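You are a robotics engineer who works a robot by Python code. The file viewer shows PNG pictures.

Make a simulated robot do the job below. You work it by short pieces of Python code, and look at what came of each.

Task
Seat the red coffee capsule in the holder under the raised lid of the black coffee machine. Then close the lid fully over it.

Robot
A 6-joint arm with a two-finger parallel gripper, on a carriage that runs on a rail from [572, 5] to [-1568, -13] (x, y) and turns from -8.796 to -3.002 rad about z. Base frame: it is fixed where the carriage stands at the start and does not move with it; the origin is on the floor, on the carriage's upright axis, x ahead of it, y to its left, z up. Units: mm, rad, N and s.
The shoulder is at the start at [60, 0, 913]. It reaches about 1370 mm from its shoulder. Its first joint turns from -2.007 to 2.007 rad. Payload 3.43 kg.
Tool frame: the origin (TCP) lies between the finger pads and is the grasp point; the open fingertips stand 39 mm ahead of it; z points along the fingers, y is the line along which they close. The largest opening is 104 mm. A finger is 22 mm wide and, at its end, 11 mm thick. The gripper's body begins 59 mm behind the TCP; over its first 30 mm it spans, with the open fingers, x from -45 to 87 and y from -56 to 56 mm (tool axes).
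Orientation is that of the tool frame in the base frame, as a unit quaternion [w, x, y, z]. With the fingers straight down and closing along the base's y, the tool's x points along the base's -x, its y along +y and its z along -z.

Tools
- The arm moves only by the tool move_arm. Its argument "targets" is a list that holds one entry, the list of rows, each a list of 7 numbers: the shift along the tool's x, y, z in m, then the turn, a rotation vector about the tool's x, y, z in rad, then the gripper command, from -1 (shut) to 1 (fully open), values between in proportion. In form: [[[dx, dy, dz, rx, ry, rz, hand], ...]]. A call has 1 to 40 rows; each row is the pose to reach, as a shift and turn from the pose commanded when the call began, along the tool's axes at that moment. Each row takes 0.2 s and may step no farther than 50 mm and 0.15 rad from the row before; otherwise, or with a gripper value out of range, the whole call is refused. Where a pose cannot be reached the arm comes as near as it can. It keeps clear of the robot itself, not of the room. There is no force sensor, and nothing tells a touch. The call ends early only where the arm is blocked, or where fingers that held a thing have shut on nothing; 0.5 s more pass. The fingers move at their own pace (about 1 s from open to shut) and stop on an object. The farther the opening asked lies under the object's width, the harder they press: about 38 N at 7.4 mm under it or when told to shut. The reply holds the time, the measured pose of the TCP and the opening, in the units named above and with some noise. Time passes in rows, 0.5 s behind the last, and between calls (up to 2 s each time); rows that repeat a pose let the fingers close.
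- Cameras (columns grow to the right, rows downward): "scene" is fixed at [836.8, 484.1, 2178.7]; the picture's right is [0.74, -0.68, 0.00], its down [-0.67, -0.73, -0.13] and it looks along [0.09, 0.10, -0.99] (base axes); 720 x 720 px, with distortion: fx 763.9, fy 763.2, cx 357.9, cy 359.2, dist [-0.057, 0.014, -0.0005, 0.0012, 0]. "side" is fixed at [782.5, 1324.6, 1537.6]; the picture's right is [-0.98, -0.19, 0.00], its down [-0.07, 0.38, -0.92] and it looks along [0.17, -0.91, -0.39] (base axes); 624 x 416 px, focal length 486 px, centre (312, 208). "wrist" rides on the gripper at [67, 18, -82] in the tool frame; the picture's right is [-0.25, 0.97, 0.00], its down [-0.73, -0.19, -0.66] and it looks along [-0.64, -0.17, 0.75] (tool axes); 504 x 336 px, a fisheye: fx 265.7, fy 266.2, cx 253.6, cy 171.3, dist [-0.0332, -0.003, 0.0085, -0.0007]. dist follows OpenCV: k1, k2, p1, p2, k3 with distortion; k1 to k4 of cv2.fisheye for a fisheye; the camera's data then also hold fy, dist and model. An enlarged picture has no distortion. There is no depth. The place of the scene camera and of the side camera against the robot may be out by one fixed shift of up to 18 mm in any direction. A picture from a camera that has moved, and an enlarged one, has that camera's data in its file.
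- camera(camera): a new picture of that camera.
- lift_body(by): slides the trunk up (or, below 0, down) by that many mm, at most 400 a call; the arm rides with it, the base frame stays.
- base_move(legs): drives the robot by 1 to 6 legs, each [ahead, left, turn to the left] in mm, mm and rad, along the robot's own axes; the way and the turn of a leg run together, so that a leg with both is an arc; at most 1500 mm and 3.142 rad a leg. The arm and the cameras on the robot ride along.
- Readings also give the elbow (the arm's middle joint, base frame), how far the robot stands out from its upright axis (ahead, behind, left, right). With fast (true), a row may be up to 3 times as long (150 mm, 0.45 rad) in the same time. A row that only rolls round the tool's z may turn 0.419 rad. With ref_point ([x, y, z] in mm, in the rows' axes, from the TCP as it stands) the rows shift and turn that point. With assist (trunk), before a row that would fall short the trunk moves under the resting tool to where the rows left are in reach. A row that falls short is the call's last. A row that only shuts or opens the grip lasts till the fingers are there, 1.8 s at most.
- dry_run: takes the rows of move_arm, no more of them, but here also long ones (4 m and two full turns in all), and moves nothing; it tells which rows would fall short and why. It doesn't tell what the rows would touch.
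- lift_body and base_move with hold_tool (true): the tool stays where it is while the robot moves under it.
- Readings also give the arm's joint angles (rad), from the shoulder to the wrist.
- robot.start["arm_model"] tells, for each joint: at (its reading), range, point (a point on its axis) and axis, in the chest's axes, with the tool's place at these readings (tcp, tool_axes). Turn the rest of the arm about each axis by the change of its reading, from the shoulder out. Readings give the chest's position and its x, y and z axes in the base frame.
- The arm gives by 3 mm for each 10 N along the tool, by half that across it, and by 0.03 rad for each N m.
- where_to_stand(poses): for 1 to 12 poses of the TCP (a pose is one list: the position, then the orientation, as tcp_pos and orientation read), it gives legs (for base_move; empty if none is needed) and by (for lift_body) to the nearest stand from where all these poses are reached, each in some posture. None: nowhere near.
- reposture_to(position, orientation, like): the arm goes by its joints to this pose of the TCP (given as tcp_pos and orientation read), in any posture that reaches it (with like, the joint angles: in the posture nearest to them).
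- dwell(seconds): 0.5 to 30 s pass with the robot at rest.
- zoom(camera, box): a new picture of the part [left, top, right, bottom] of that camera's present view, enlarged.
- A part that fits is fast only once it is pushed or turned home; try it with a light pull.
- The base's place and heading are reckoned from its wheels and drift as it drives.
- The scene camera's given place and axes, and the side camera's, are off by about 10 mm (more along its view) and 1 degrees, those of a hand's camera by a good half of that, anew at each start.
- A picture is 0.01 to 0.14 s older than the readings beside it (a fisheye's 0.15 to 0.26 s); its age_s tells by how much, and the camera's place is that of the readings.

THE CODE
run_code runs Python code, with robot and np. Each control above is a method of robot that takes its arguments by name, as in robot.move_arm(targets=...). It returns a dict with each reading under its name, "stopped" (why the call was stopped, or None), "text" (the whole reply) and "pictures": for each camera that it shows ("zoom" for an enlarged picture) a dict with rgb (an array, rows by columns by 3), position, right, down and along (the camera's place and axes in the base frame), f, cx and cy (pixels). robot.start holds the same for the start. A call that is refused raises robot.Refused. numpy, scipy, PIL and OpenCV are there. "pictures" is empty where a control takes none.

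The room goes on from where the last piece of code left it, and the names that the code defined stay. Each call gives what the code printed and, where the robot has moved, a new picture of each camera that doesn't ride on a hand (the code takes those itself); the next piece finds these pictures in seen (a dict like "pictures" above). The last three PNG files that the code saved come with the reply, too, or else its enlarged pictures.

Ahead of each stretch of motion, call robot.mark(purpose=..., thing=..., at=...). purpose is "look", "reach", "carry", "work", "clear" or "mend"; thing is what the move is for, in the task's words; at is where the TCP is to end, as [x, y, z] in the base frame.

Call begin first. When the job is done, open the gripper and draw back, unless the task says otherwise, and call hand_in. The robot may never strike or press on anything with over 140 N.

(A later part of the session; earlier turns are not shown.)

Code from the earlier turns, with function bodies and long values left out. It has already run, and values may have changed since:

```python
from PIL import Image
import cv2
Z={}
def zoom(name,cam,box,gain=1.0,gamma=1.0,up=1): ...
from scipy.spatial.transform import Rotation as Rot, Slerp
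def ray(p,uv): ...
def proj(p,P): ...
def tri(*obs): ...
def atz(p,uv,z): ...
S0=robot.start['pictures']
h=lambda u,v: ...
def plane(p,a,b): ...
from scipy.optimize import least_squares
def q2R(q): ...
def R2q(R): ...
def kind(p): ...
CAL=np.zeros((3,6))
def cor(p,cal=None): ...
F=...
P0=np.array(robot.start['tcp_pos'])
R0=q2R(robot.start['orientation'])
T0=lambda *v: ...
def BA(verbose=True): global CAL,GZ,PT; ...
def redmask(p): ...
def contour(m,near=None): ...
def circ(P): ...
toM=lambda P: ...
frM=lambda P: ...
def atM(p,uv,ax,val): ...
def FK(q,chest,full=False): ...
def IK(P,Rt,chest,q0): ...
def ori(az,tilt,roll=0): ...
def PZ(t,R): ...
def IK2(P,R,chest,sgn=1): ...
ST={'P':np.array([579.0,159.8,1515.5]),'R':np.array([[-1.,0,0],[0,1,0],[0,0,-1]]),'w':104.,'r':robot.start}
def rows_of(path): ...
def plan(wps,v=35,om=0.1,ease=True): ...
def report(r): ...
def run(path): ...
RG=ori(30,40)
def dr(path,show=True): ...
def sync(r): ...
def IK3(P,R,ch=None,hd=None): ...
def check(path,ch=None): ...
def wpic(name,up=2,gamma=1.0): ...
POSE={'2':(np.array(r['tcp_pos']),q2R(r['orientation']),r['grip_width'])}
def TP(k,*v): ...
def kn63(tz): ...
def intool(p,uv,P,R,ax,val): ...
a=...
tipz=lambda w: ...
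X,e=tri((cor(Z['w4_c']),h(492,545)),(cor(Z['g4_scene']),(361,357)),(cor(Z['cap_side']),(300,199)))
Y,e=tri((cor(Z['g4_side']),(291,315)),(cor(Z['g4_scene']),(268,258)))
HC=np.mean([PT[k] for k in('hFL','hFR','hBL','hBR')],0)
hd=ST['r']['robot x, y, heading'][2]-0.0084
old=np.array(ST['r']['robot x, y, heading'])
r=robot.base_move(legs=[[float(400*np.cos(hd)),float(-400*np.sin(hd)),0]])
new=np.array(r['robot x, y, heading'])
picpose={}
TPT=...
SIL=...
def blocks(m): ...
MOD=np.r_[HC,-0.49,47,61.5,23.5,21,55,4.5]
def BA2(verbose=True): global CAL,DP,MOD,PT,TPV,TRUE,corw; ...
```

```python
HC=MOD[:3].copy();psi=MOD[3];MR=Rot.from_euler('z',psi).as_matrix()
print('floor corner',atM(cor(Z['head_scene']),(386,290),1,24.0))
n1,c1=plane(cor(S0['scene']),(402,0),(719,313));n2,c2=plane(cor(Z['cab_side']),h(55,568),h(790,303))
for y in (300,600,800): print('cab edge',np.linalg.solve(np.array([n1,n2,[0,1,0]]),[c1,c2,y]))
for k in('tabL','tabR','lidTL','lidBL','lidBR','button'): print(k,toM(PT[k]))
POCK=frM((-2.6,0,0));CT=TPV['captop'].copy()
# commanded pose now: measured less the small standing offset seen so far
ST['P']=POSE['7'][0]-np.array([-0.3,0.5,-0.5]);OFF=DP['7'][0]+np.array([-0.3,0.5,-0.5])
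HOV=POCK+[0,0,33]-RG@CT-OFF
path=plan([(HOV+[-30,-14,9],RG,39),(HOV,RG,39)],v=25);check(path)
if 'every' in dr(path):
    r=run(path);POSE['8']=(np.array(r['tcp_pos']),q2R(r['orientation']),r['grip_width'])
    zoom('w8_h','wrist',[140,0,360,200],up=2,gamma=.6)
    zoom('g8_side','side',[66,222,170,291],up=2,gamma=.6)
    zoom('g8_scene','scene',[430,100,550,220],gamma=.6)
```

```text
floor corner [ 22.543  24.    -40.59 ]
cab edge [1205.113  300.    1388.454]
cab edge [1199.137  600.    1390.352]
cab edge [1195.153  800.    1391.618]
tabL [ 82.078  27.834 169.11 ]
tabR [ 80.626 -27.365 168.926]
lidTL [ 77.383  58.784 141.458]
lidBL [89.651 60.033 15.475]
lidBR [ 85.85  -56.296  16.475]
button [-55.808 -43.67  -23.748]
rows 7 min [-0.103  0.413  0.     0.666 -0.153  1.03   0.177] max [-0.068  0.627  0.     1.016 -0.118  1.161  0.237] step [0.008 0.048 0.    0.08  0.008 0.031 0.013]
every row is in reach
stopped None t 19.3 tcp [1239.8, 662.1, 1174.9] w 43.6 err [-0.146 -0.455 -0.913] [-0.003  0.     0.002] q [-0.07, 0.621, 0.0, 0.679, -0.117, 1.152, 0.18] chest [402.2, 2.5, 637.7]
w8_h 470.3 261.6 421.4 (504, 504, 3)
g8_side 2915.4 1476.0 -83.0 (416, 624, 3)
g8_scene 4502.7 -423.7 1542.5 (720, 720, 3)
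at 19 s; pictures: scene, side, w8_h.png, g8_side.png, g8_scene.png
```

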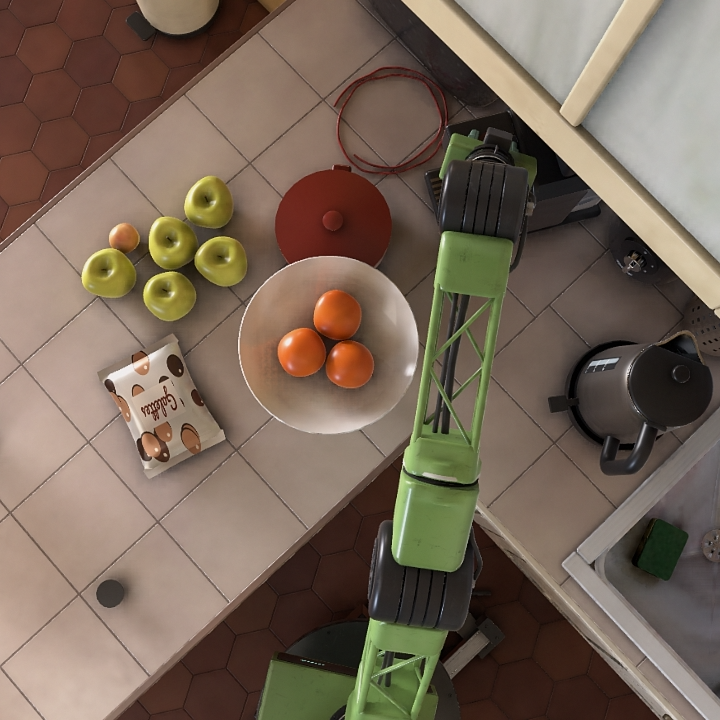

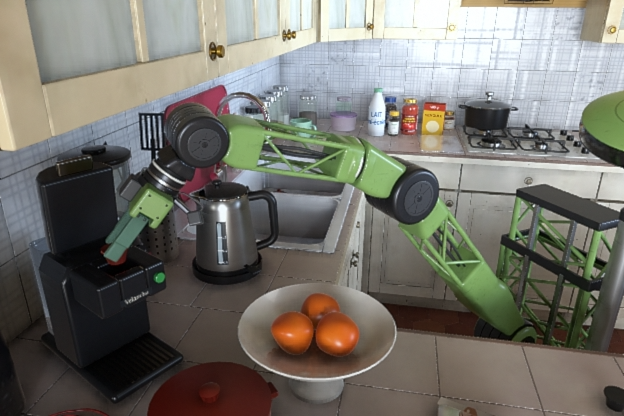

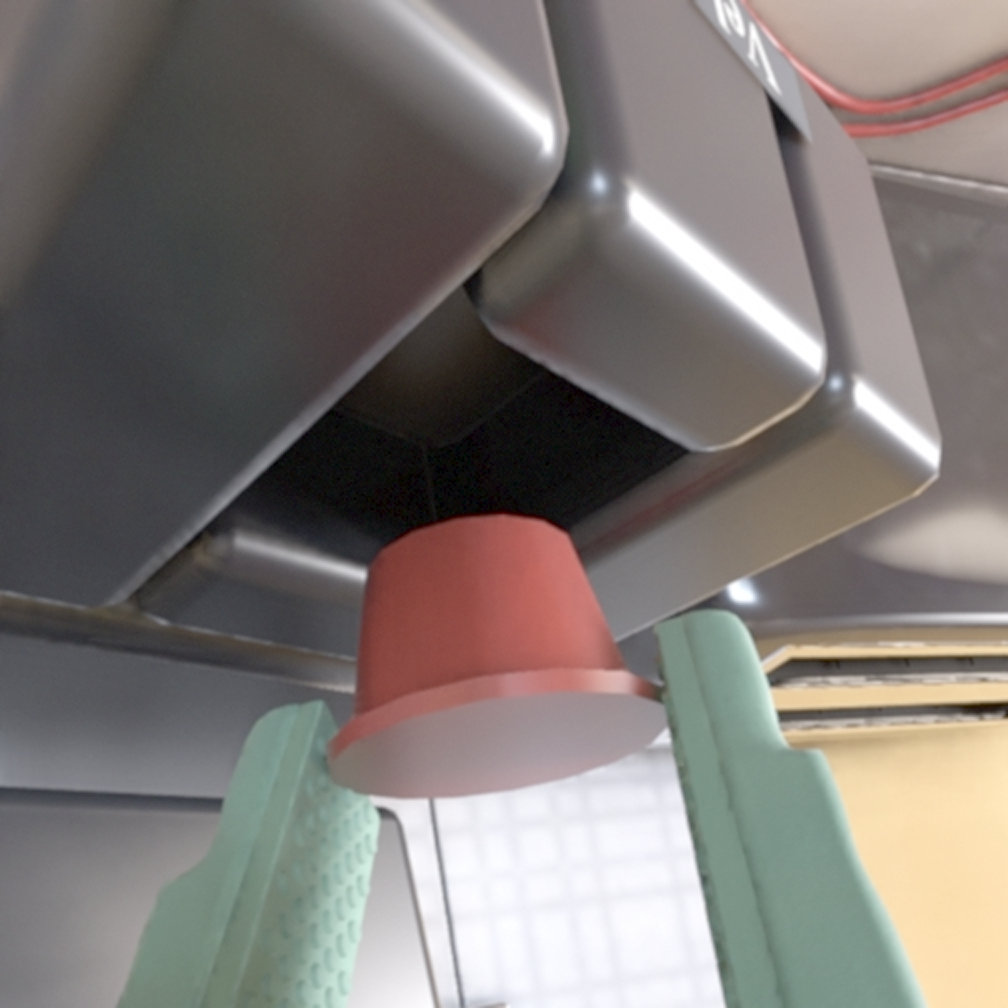

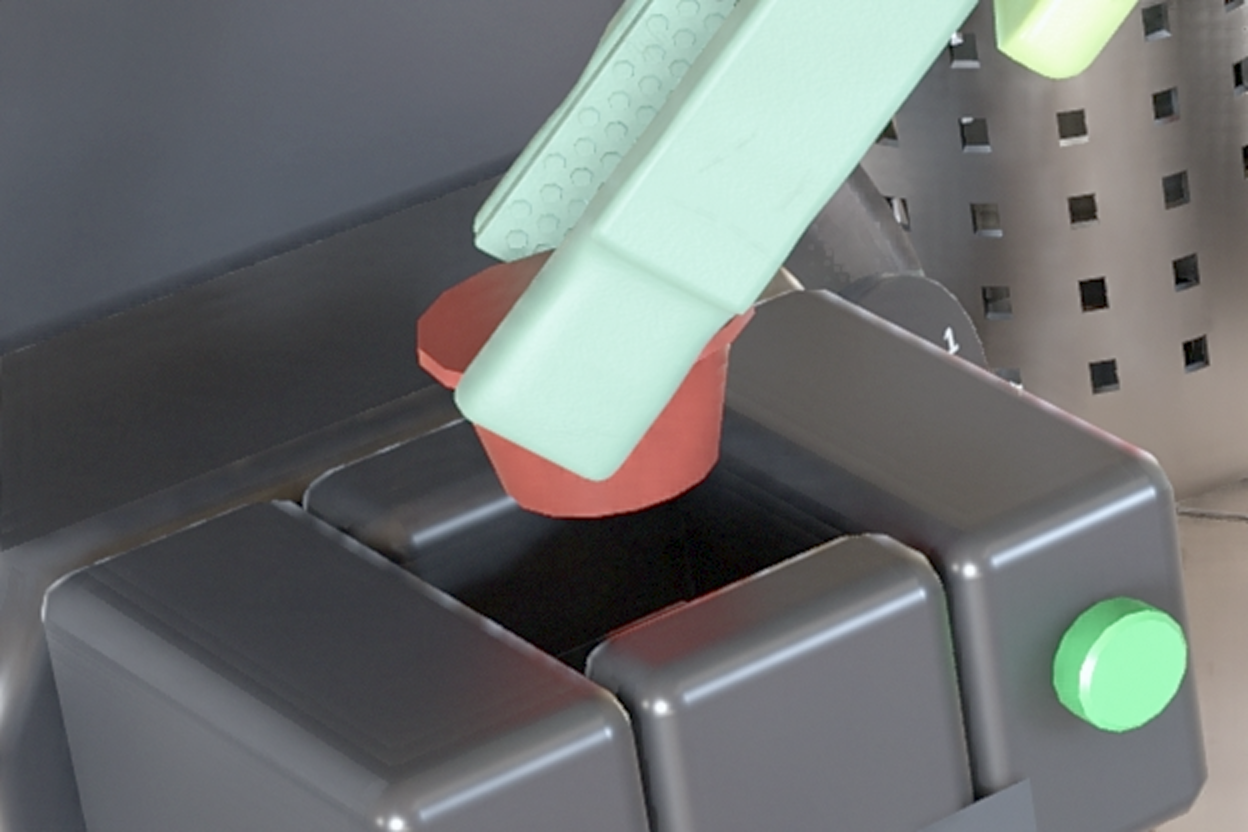

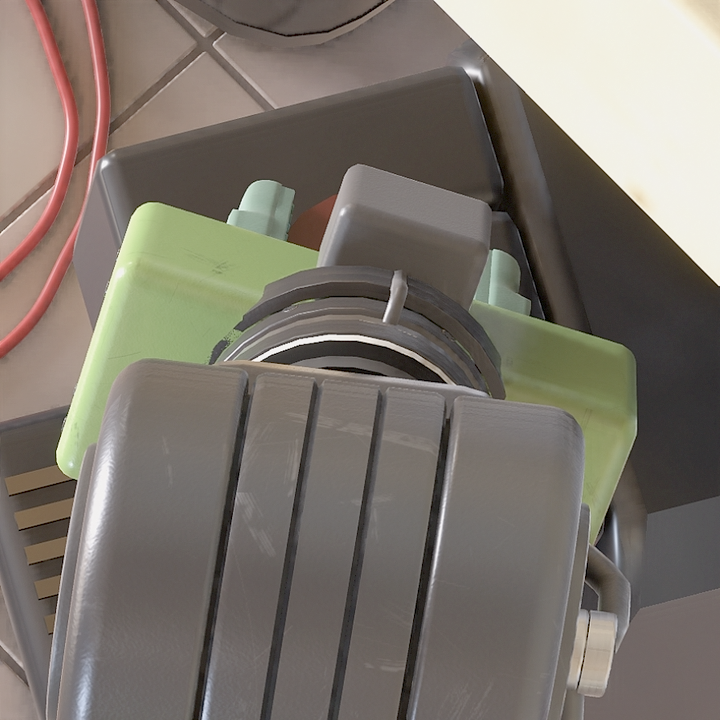

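```python
picpose[id(Z['w8_h'])]='8'
F['labTL'][1].append((Z['w8_h'],h(811,145),1));F['labBL'][1].append((Z['w8_h'],h(800,75),1))
TPT['Lm44'][2].append(('8','g8_scene',(295,189),2));TPT['Rm44'][2].append(('8','g8_side2',h(475,243),2))
TPT['captop'][2].append(('8','g8_side2',h(586,320),1.5));TPT['captop'][2].append(('8','w8_h',h(497,745),3))
SIL+=[('R',0,+1,+1,'w8_h',[h(160,566),h(300,436),h(520,230)]),('F',1,+1,+1,'w8_h',[h(510,348),h(680,445)]),
      ('L',2,-1,+1,'w8_h',[h(872,180),h(937,420)]),('L',0,+1,+1,'w8_h',[h(900,502),h(630,633)]),('F',2,-1,+1,'w8_h',[h(771,110),h(821,325)]),('R',1,+1,+1,'w8_h',[h(5,593),h(90,605)])]
BA2(False)
HC=MOD[:3].copy();psi=MOD[3];MR=Rot.from_euler('z',psi).as_matrix()
def truept(k,v): return POSE[k][0]+DP[k][0]+DP[k][1]@POSE[k][1]@np.array(v,float)
print('capsule top in M',toM(truept('8',TPV['captop'])),'finger corners',toM(truept('8',(10.6,22,25))),toM(truept('8',(10.6,-22,25))))
print('pocket centre x',-MOD[4]+MOD[7]+MOD[6])
X,e=tri((corw(Z['w8_h']),h(427,447)),(cor(Z['head_scene']),(386,290)));print('floor corner',toM(X),e)
for uv in (h(427,447),h(435,510)): print(atM(corw(Z['w8_h']),uv,1,MOD[6]))
# overlay
def overlay(pn,pts_list,name,gamma=.55,up=2):
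    p=corw(Z[pn]);im=((Z[pn]['rgb']/255.)**gamma*255).astype(np.uint8);im=cv2.resize(im,None,fx=up,fy=up,interpolation=cv2.INTER_CUBIC)
    for pts,col in pts_list:
        uv=(proj(p,pts)+.5)*up-.5;cv2.polylines(im,[np.round(uv*16).astype(np.int32)],True,col,1,cv2.LINE_AA,4)
    Image.fromarray(im).save(name)
a=np.linspace(0,2*np.pi,48);ring=lambda c,r:c+r*np.c_[np.cos(a),np.sin(a),0*a]
ct=truept('8',TPV['captop']);xc=-MOD[4]+MOD[7]+MOD[6];pw=MOD[6]
sq=lambda z:frM([[xc-pw,-pw,z],[xc+pw,-pw,z],[xc+pw,pw,z],[xc-pw,pw,z]])
L=[(ring(ct,21.8),(255,255,0)),(ring(ct-[0,0,24.5],14.5),(255,255,0)),(sq(0),(0,255,255)),(sq(-30),(0,255,0))]
overlay('w8_h',L,'o1.png');overlay('g8_side',L,'o2.png');overlay('head_scene',L[2:],'o3.png',.4,1)
```

```text
Traceback (most recent call last):
  File "code33", line 8, in <module>
    BA2(False)
    ~~~^^^^^^^
  File "code31", line 103, in BA2
    s=least_squares(res,np.concatenate(parts),loss='soft_l1',f_scale=2,x_scale='jac',max_nfev=25)
  File "code31", line 91, in res
    e=[(proj(C(Z[pn]),POSE[k][0]+T[k][0]+T[k][1]@POSE[k][1]@tv[n])[0]-uv)/s for k,pn,uv,s in TPT[n][2]];r+=e
               ~^^^^
KeyError: 'g8_side2'
at 19 s; pictures: none, as the robot has not moved
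```

```python
Z['g8_side2']=Z['g8_side']
BA2(False)
HC=MOD[:3].copy();psi=MOD[3];MR=Rot.from_euler('z',psi).as_matrix()
def truept(k,v): return POSE[k][0]+DP[k][0]+DP[k][1]@POSE[k][1]@np.array(v,float)
print('capsule top in M',toM(truept('8',TPV['captop'])),'finger corners',toM(truept('8',(10.6,22,25))),toM(truept('8',(10.6,-22,25))))
print('pocket centre x',-MOD[4]+MOD[7]+MOD[6])
X,e=tri((corw(Z['w8_h']),h(427,447)),(cor(Z['head_scene']),(386,290)));print('floor corner',toM(X),e)
for uv in (h(427,447),h(435,510)): print(atM(corw(Z['w8_h']),uv,1,MOD[6]))
def overlay(pn,pts_list,name,gamma=.55,up=2):
    p=corw(Z[pn]);im=((Z[pn]['rgb']/255.)**gamma*255).astype(np.uint8);im=cv2.resize(im,None,fx=up,fy=up,interpolation=cv2.INTER_CUBIC)
    for pts,col in pts_list:
        uv=(proj(p,pts)+.5)*up-.5;cv2.polylines(im,[np.round(uv*16).astype(np.int32)],True,col,1,cv2.LINE_AA,4)
    Image.fromarray(im).save(name)
a_=np.linspace(0,2*np.pi,48);ring=lambda c,r:c+r*np.c_[np.cos(a_),np.sin(a_),0*a_]
ct=truept('8',TPV['captop']);xc=-MOD[4]+MOD[7]+MOD[6];pw=MOD[6]
sq=lambda z:frM([[xc-pw,-pw,z],[xc+pw,-pw,z],[xc+pw,pw,z],[xc-pw,pw,z]])
L=[(ring(ct,21.8),(255,255,0)),(ring(ct-[0,0,24.5],14.5),(255,255,0)),(sq(0),(0,255,255)),(sq(-30),(0,255,0))]
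overlay('w8_h',L,'o1.png');overlay('g8_side',L,'o2.png');overlay('head_scene',L[2:],'o3.png',.4,1)
```

```text
cost 61.478415183703916 
 [[-2.029  9.05  23.49  -0.006  0.    -0.007]
 [-4.413 -4.771 11.541  0.002 -0.003 -0.01 ]
 [ 2.447 -1.961 -1.113  0.003  0.002 -0.004]] 
model [1250.299  666.94  1126.836   -0.479   46.744   61.351   23.9     20.261   58.312    4.414] 
drift [[ 0.124 -0.383  0.025  0.   ]
 [ 0.527  1.194 -0.059 -0.001]] {'2': [-0.0, 0.0, -0.4], '3': [0.0, -0.1, -0.6], '4': [-0.1, 0.1, 0.8], '5': [0.0, -0.1, 0.1], '6': [-0.0, 0.0, 0.0], '7': [0.4, 1.1, 0.1], '0': [0.2, -0.5, 0.2], '1': [0.0, 0.2, 0.1], '8': [0.7, 1.3, -0.3]}
capsule top in M [-1.909 -0.041 32.266] finger corners [-21.39   10.926  21.878] [ 15.692 -12.757  21.777]
pocket centre x -2.5819597393296476
floor corner [ 19.622  19.75  -29.309] [0.4, 0.4]
[ 24.22   23.9   -33.376]
[ 24.701  23.9   -21.527]
at 19 s; pictures: o1.png, o2.png, o3.png
```

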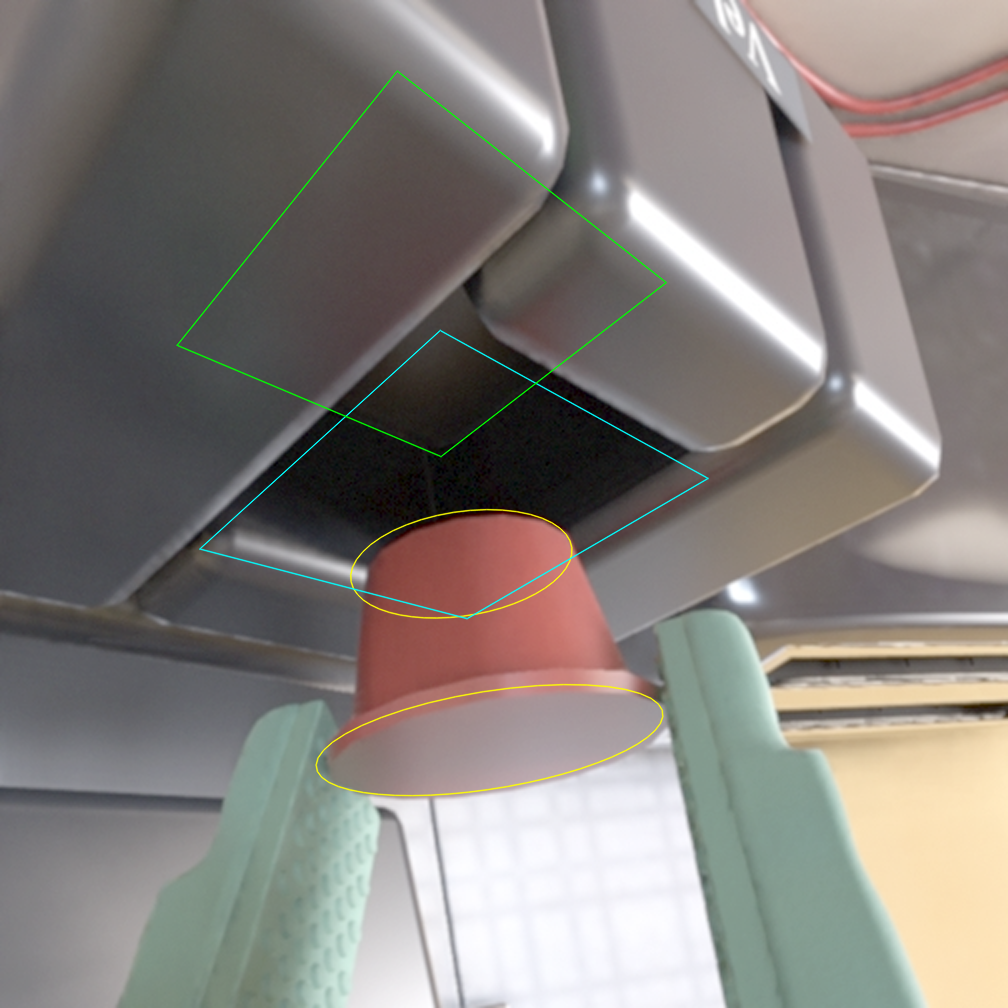

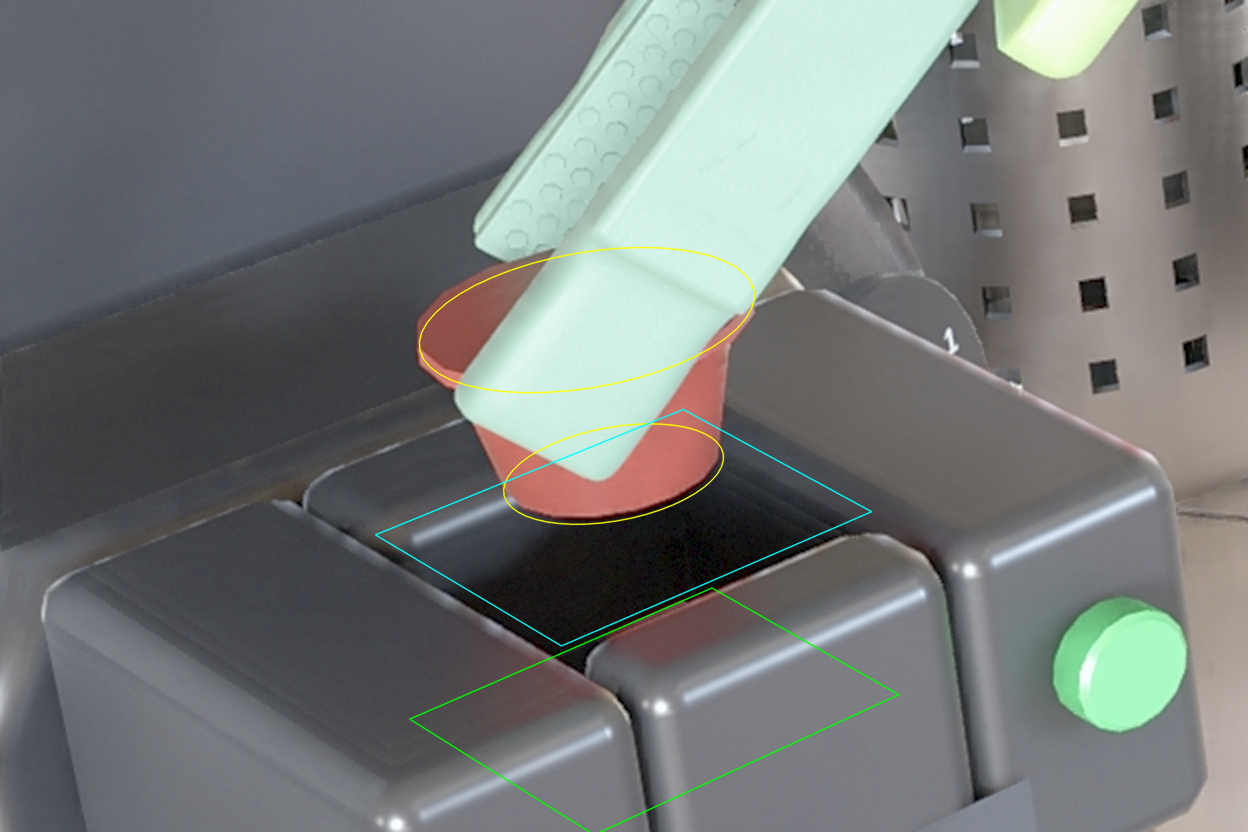

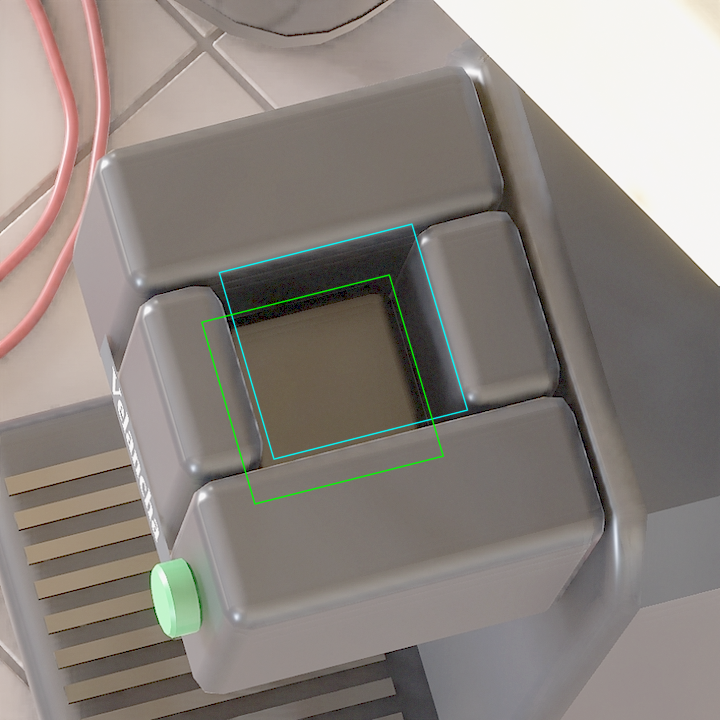

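```python
SET=ST['P']+[-0.3,0,-19.0]
robot.mark(purpose='carry',thing='red coffee capsule',at=SET.tolist())
r=run(plan([(SET,RG,39)],v=8));POSE['9']=(np.array(r['tcp_pos']),q2R(r['orientation']),r['grip_width'])
zoom('w9_h','wrist',[140,0,360,200],up=2,gamma=.6)
zoom('g9_side','side',[66,222,170,291],up=2,gamma=.6)
zoom('g9_scene','scene',[430,100,550,220],gamma=.6);
```

```text
stopped None t 20.5 tcp [1240.8, 662.4, 1156.6] w 43.6 err [ 1.154 -0.155 -0.213] [-0.003  0.     0.002] q [-0.07, 0.606, 0.0, 0.756, -0.12, 1.091, 0.188] chest [402.2, 2.5, 637.7]
w9_h 470.3 261.6 421.4 (504, 504, 3)
g9_side 2915.4 1476.0 -83.0 (416, 624, 3)
g9_scene 4502.7 -423.7 1542.5 (720, 720, 3)
at 21 s; pictures: scene, side, w9_h.png, g9_side.png, g9_scene.png
```

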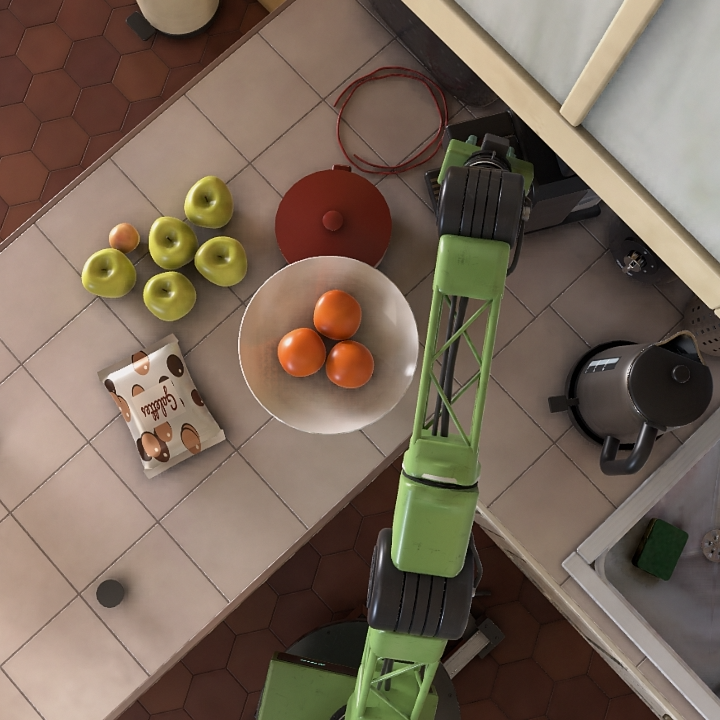

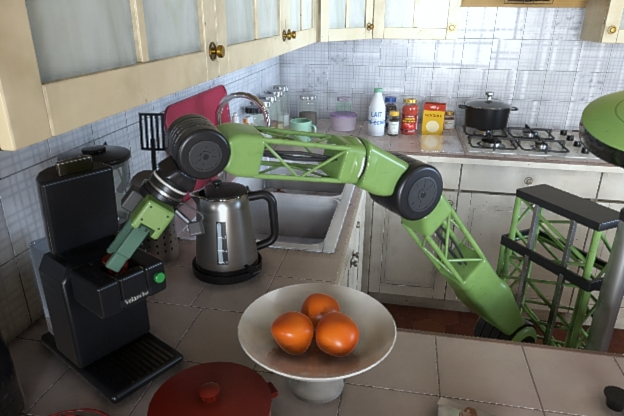

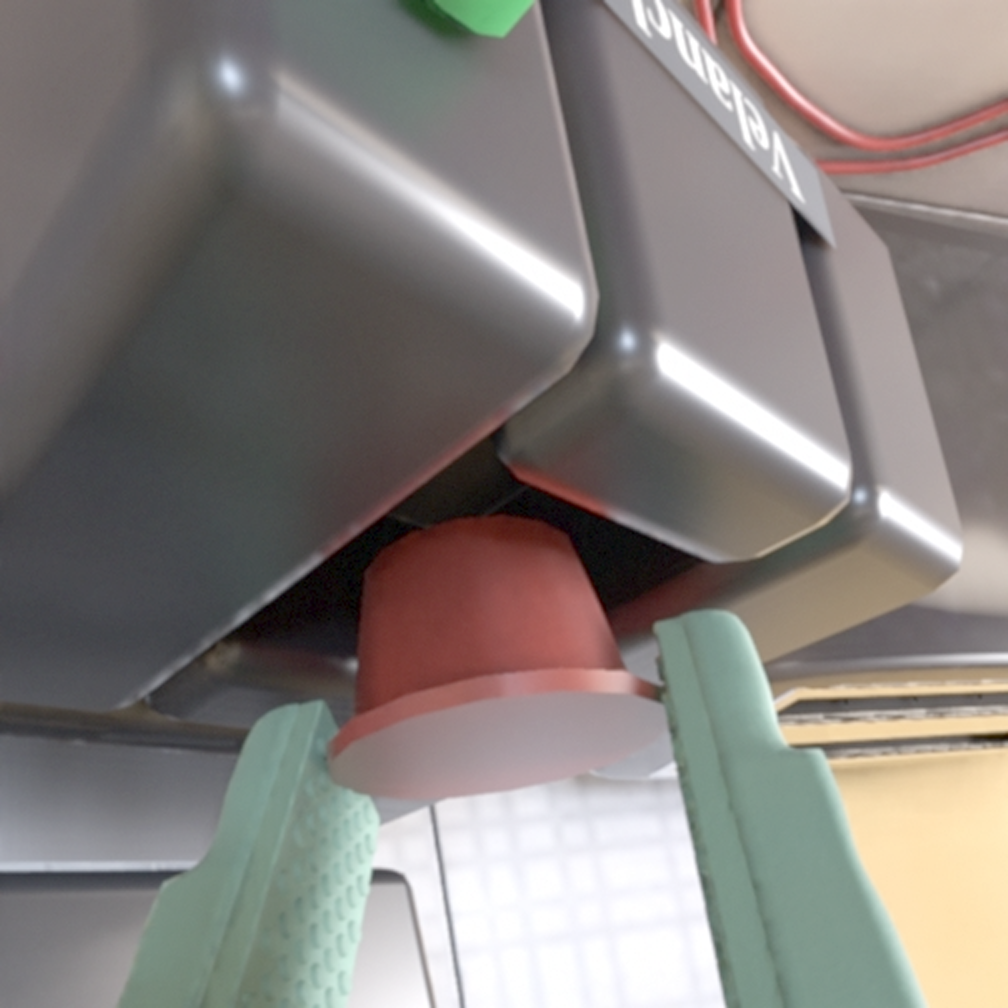

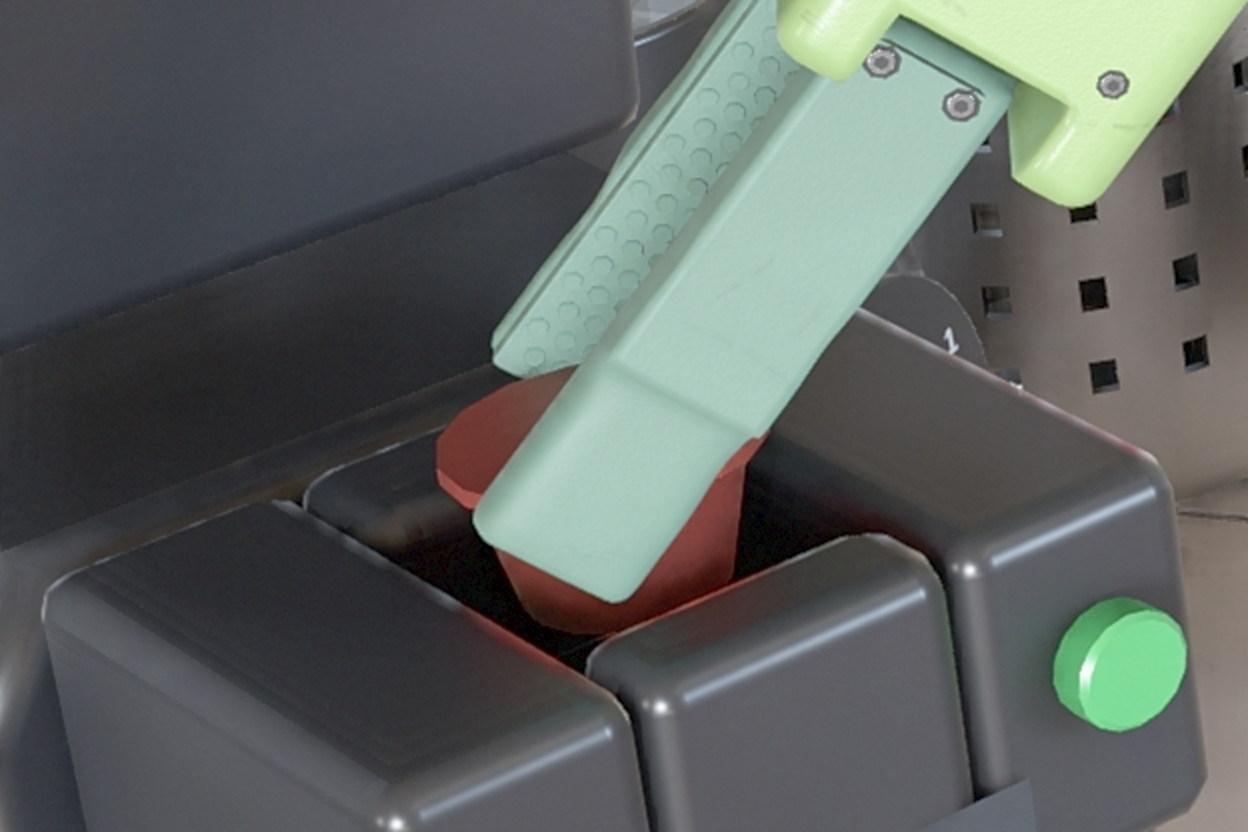

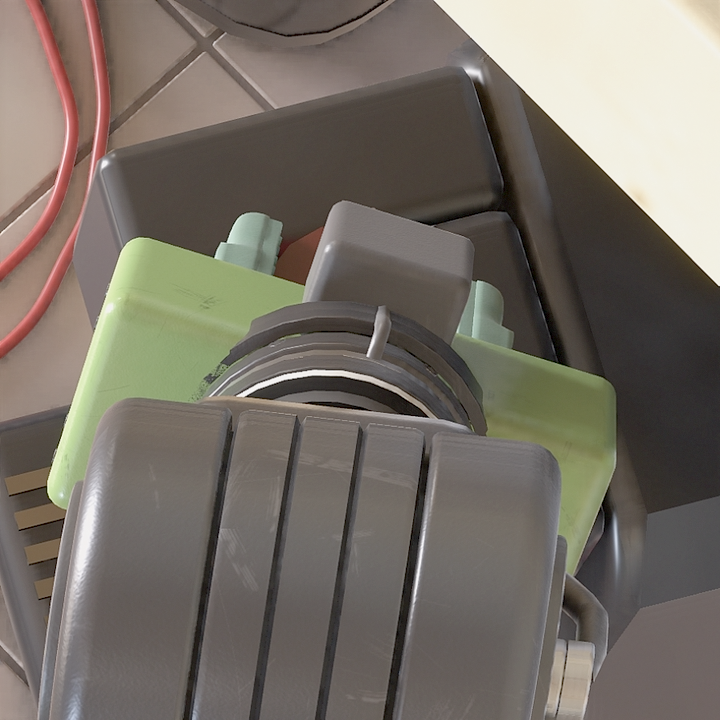

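```python
A,_=tri((cor(Z['g8_side']),h(475,243)),(cor(Z['g8_scene']),(492,251)))
B,_=tri((cor(Z['g9_side']),h(493,361)),(cor(Z['g9_scene']),(476,282)))
now=toM(ct+B-A);print(B-A,now)
if abs(now[0]+2.4)<1.4 and abs(now[1])<1.4:
    robot.mark(purpose='clear',thing='red coffee capsule',at=ST['P'].tolist())
    r=run([(ST['P'],RG,50.)])
    zoom('w10_h','wrist',[140,0,360,200],up=2,gamma=.6)
    zoom('g10_side','side',[66,222,170,291],up=2,gamma=.6)
```

```text
[  0.28    0.258 -18.743] [-1.78   0.317 13.524]
stopped None t 21.1 tcp [1240.9, 662.1, 1154.8] w 49.8 err [ 1.254 -0.455 -2.013] [-0.003  0.     0.002] q [-0.07, 0.604, 0.0, 0.759, -0.12, 1.089, 0.188] chest [402.2, 2.5, 637.7]
w10_h 470.3 261.6 421.4 (504, 504, 3)
g10_side 2915.4 1476.0 -83.0 (416, 624, 3)
at 21 s; pictures: scene, side, w10_h.png, g10_side.png
```

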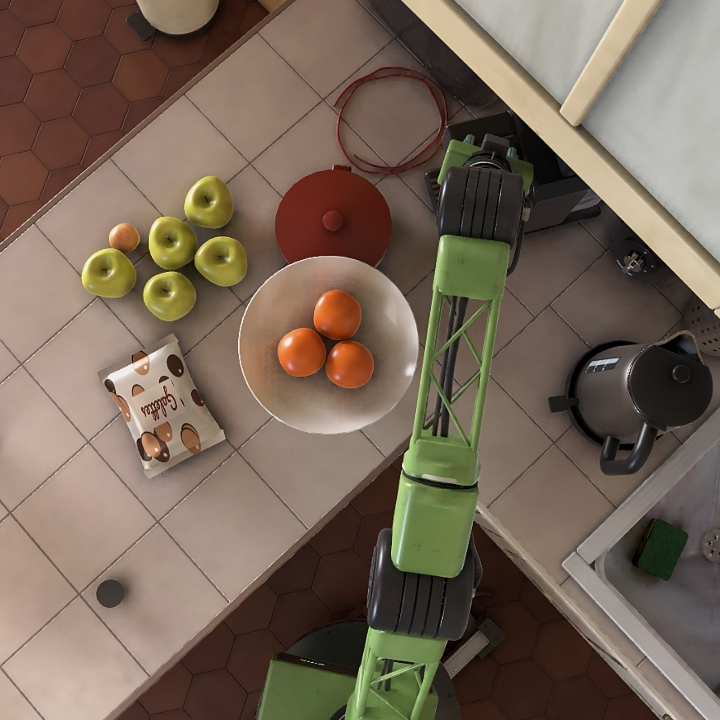

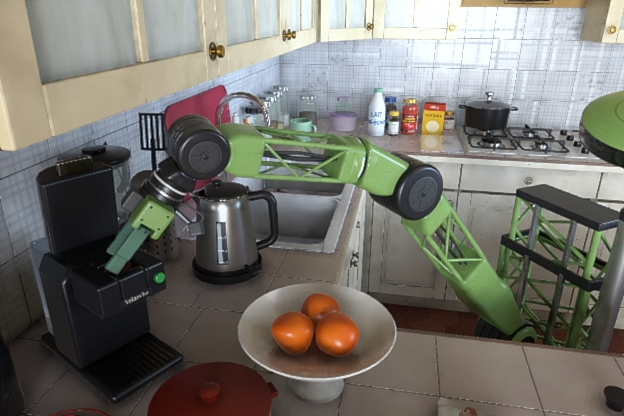

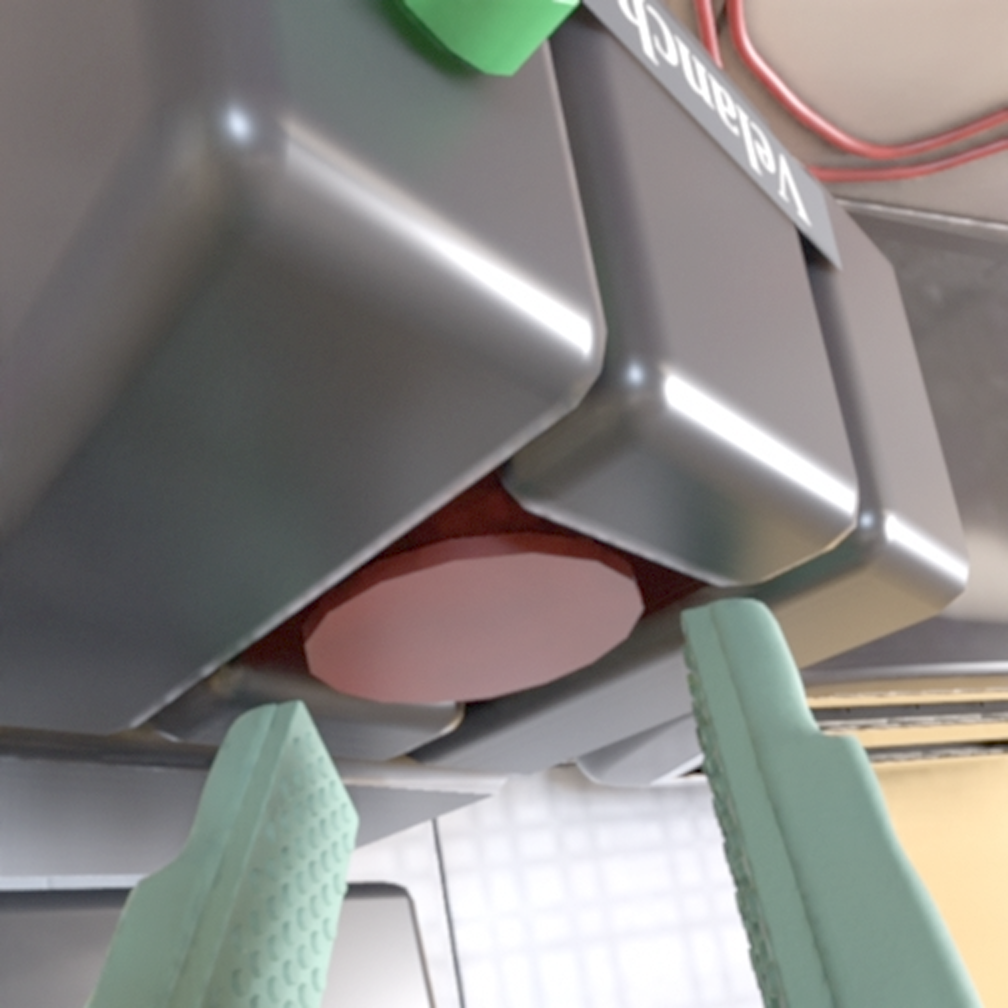

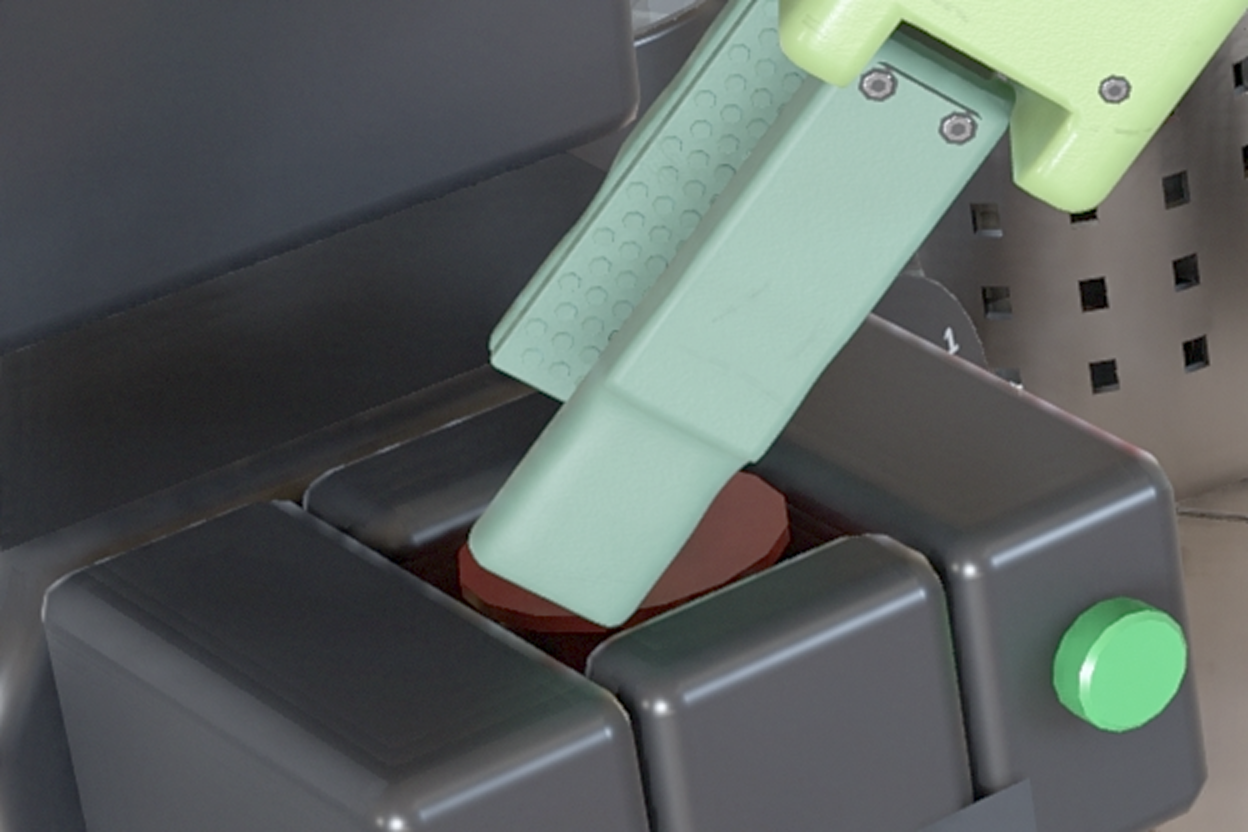

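```python
print('cab corner',tri((corw(Z['w2']),h(605,488)),(cor(Z['cab_side']),h(53,569))))
n3,c3=plane(corw(Z['w2']),h(20,555),h(590,491))
n1,c1=plane(cor(S0['scene']),(402,0),(719,313));n2,c2=plane(cor(Z['cab_side']),h(55,568),h(790,303))
for y in (300,450,600,800): print('cab edge',np.linalg.solve(np.array([n1,n2,[0,1,0]]),[c1,c2,y]),np.linalg.solve(np.array([n1,n3,[0,1,0]]),[c1,c3,y]))
o,d=ray(cor(Z['cab_side']),h(805,193));print('knob',o+d*(1202-o[0])/d[0])
print('blender knob',tri((cor(Z['lid_side']),h(535,85)),(corw(Z['w7']),h(140,523))))
o,d=ray(corw(Z['w7_l']),h(835,853));print('underside at wall',[o+d*(x-o[0])/d[0] for x in (1520,1550)])
hsd=cor(Z['head_side'])
for z in (0,2,4): print(z,[atM(hsd,h(*uv),2,z).round(1) for uv in((218,353),(35,238),(612,80),(750,150))])
ls=cor(Z['lid_side'])
for k in('tabL','tabR','lidTL','lidBL','lidBR'): print(k,toM(PT[k]))
print('tab rear',atM(ls,h(294,175),1,28),'tab root',atM(ls,h(316,264),1,28),'dome',[atM(ls,h(*uv),2,145).round(1) for uv in((163,285),(190,240),(245,208),(290,195))])
zoom('lid2_side','side',[30,145,134,214],up=2,gamma=.6);wpic('w10',gamma=.7);
```

```text
cab corner (array([1196.833,  882.828, 1389.817]), [1.6, 1.6])
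cab edge [1205.683  300.    1388.01 ] [1205.297  300.    1388.807]
cab edge [1202.556  450.    1389.191] [1202.932  450.    1388.415]
cab edge [1199.43   600.    1390.372] [1200.568  600.    1388.023]
cab edge [1195.261  800.    1391.948] [1197.415  800.    1387.501]
knob [1202.     299.185 1444.911]
blender knob (array([1440.577,  413.183, 1250.274]), [0.8, 0.8])
underside at wall [array([1520.   ,  732.356, 1381.194]), array([1550.   ,  741.706, 1391.41 ])]
0 [array([58.2, 58.5,  0. ]), array([136.2,  59.1,   0. ]), array([112.3, -60.2,   0. ]), array([ 56.2, -60.2,   0. ])]
2 [array([54.5, 60. ,  2. ]), array([132.1,  60.6,   2. ]), array([108.3, -58.2,   2. ]), array([ 52.5, -58.2,   2. ])]
4 [array([50.8, 61.5,  4. ]), array([127.9,  62.1,   4. ]), array([104.3, -56.1,   4. ]), array([ 48.8, -56.1,   4. ])]
tabL [ 81.873  27.555 169.699]
tabR [ 80.419 -27.708 169.479]
lidTL [ 77.197  58.567 142.052]
lidBL [89.537 59.925 15.987]
lidBR [ 85.805 -56.451  16.779]
tab rear [ 88.474  28.    170.661] tab root [ 86.254  28.    147.316] dome [array([106.5,  57.4, 145. ]), array([137.6,  36.9, 145. ]), array([153.9,  15. , 145. ]), array([156.1,   1.8, 145. ])]
lid2_side 2915.4 1692.0 379.0 (416, 624, 3)
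at 21 s; pictures: lid2_side.png, w10.png
```

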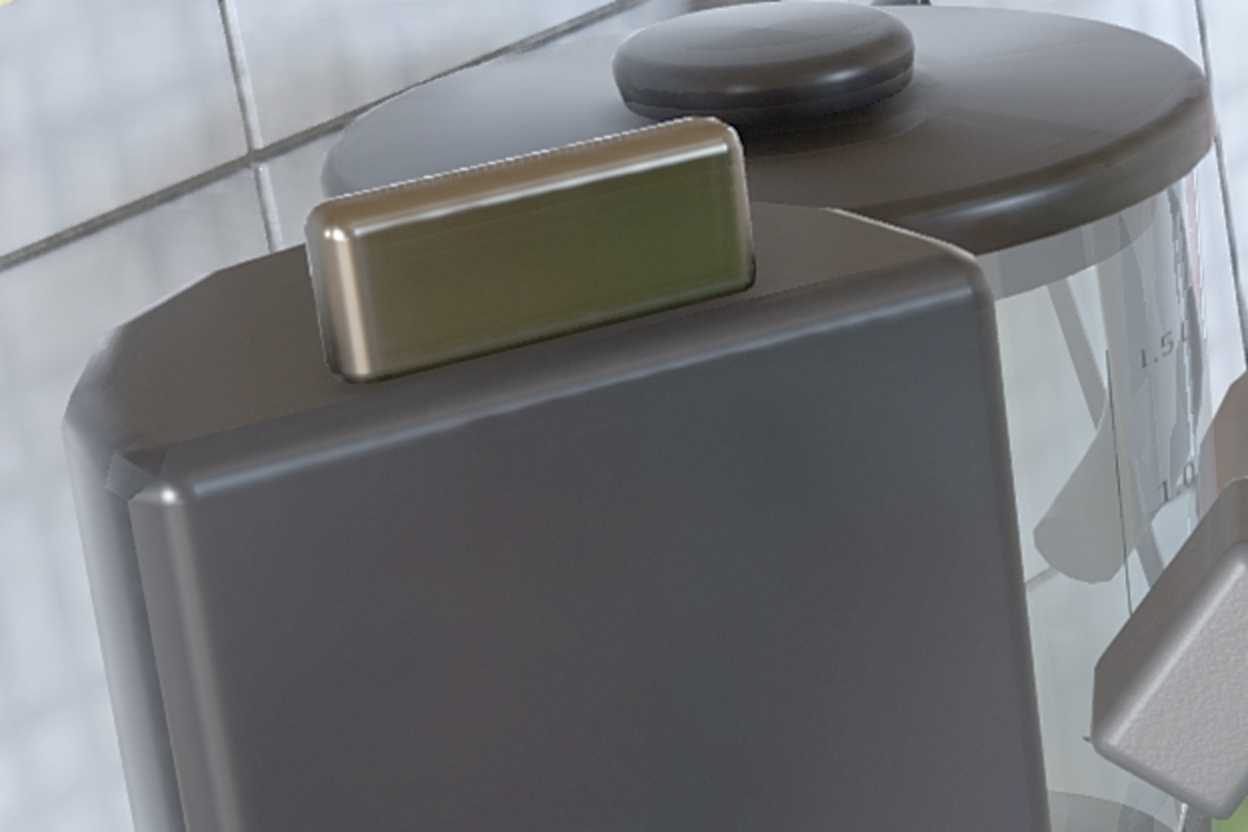

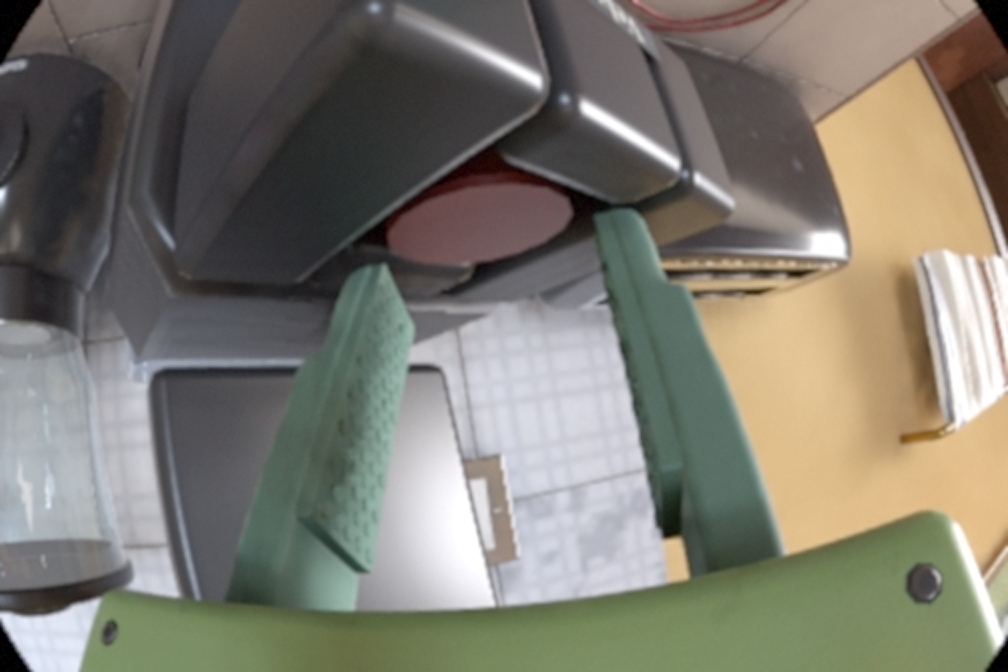

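```python
def boxpts(lo,hi,st=6):
    g=np.stack(np.meshgrid(*[np.linspace(a,b,max(2,int((b-a)/st)+1)) for a,b in zip(lo,hi)],indexing='ij'),-1).reshape(-1,3)
    return g[(np.isclose(g,lo)|np.isclose(g,hi)).any(1)]
def cylpts(c,ax,r,hw):
    ax=ax/np.linalg.norm(ax);u=np.cross(ax,[.3,.5,.8]);u/=np.linalg.norm(u);v=np.cross(ax,u)
    return np.concatenate([c+ax*s+r*(np.outer(np.cos(a_),u)+np.outer(np.sin(a_),v)) for s in np.linspace(-hw,hw,max(3,int(hw/6)))])
BODY=np.concatenate([boxpts((-26,-56,-112),(26,56,-59)),boxpts((-46,-17,-100),(-20,17,-62)),boxpts((48,-4,-116),(92,42,-66)),cylpts(np.array([0,0,-145.]),np.array([0,0,1.]),40,35)])
def robotpts(P,R,w):
    tz=tipz(w);fing=np.concatenate([boxpts((-11,w/2,tz-24),(11,w/2+11,tz),3),boxpts((-11,w/2,-59),(11,w/2+16,tz-24),3)]);fing=np.concatenate([fing,fing*[1,-1,1]])
    q=IK3(P,R);H=Rot.from_euler('z',ST['r']['robot x, y, heading'][2]).as_matrix();ch=np.array(ST['r']['chest position'])
    pts=[H@p+ch for p in FK(q,np.zeros(3),True)[2]];W=pts[5];fa=(W-pts[4]);fa/=np.linalg.norm(fa);ax=np.cross(fa,R[:,2])
    arm=np.concatenate([cylpts(W,ax,47,47),cylpts(W,ax,15,62),cylpts(W-fa*250,fa,55,200)])
    return {'fing':P+fing@R.T,'body':P+BODY@R.T,'arm':arm}
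def sdbox(X,lo,hi):
    d=np.maximum(np.array(lo)-X,X-np.array(hi));return np.linalg.norm(np.maximum(d,0),axis=1)+np.minimum(d.max(1),0)
HINGE=np.array([94.,9.]);B0=np.radians(5.0)
def tolid(Xm,al):
    # lid coords at closing angle al: u along lid from its front end face, v from its underside
    c,s=np.cos(al),np.sin(al);dx=Xm[:,0]-HINGE[0];dz=Xm[:,2]-HINGE[1]
    x=HINGE[0]+c*dx+s*dz-76.0;z=HINGE[1]-s*dx+c*dz-144.5
    return np.c_[-np.sin(B0)*x+np.cos(B0)*z,Xm[:,1],np.cos(B0)*x+np.sin(B0)*z]
def fromlid(u,y,v,al):
    dx=76.0-np.sin(B0)*u+np.cos(B0)*v-HINGE[0];dz=144.5+np.cos(B0)*u+np.sin(B0)*v-HINGE[1];c,s=np.cos(al),np.sin(al)
    return frM((HINGE[0]+c*dx-s*dz,y,HINGE[1]+s*dx+c*dz))
def clear(P,R,w,al=0):
    D=robotpts(P,R,w);A=np.concatenate(list(D.values()));Am=toM(A);Lf=tolid(toM(D['fing']),al);Lb=tolid(toM(D['body']),al)
    return dict(cab=sdbox(A,(1200,-900,1388),(1600,885,2200)).min(),knob=sdbox(A,(1165,275,1422),(1205,325,1470)).min(),
      mach=min(sdbox(Am,(-58,-62,-59),(47,62,0)).min(),sdbox(Am,(47,-78,-230),(125,78,3)).min()),
      lidf=sdbox(Lf,(-131,-62,0),(0,62,55)).min(),lidb=sdbox(Lb,(-131,-62,0),(0,62,55)).min(),tab=sdbox(Lf,(0,-28.5,6.5),(25.5,28.5,16)).min(),
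      blend=np.hypot(A[:,0]-1440,A[:,1]-413).min()-75)
fmt=lambda d:' '.join(f'{k} {v:.0f}' for k,v in d.items())
TIP=np.array([0,0,tipz(0)])
for az,tl in ((40,86),(45,86),(45,90),(50,90),(55,90),(60,92)):
    R=ori(az,tl);P=fromlid(21,-10,42,0)-R@TIP
    print(az,tl,IK3(P,R),fmt(clear(P,R,0)))
```

```text
40 86 [ 0.094  0.521  0.     0.934  0.751  0.252 -0.747] cab 19 knob 107 mach 80 lidf 9 lidb 13 tab 1 blend 76
45 86 [ 0.118  0.531  0.     0.917  0.978  0.341 -0.97 ] cab 11 knob 95 mach 80 lidf 9 lidb 15 tab 3 blend 69
45 90 [ 0.118  0.523  0.     0.967  1.298  0.293 -1.286] cab 31 knob 106 mach 74 lidf 9 lidb 13 tab 3 blend 69
50 90 [ 0.14   0.536  0.     0.942  1.351  0.402 -1.332] cab 28 knob 97 mach 74 lidf 9 lidb 15 tab 5 blend 62
55 90 [ 0.161  0.554  0.     0.909  1.376  0.511 -1.348] cab 28 knob 90 mach 74 lidf 9 lidb 17 tab 7 blend 54
60 92 [ 0.181  0.573  0.     0.89   1.477  0.61  -1.433] cab 37 knob 95 mach 72 lidf 7 lidb 19 tab 9 blend 44
at 21 s; pictures: none, as the robot has not moved
```

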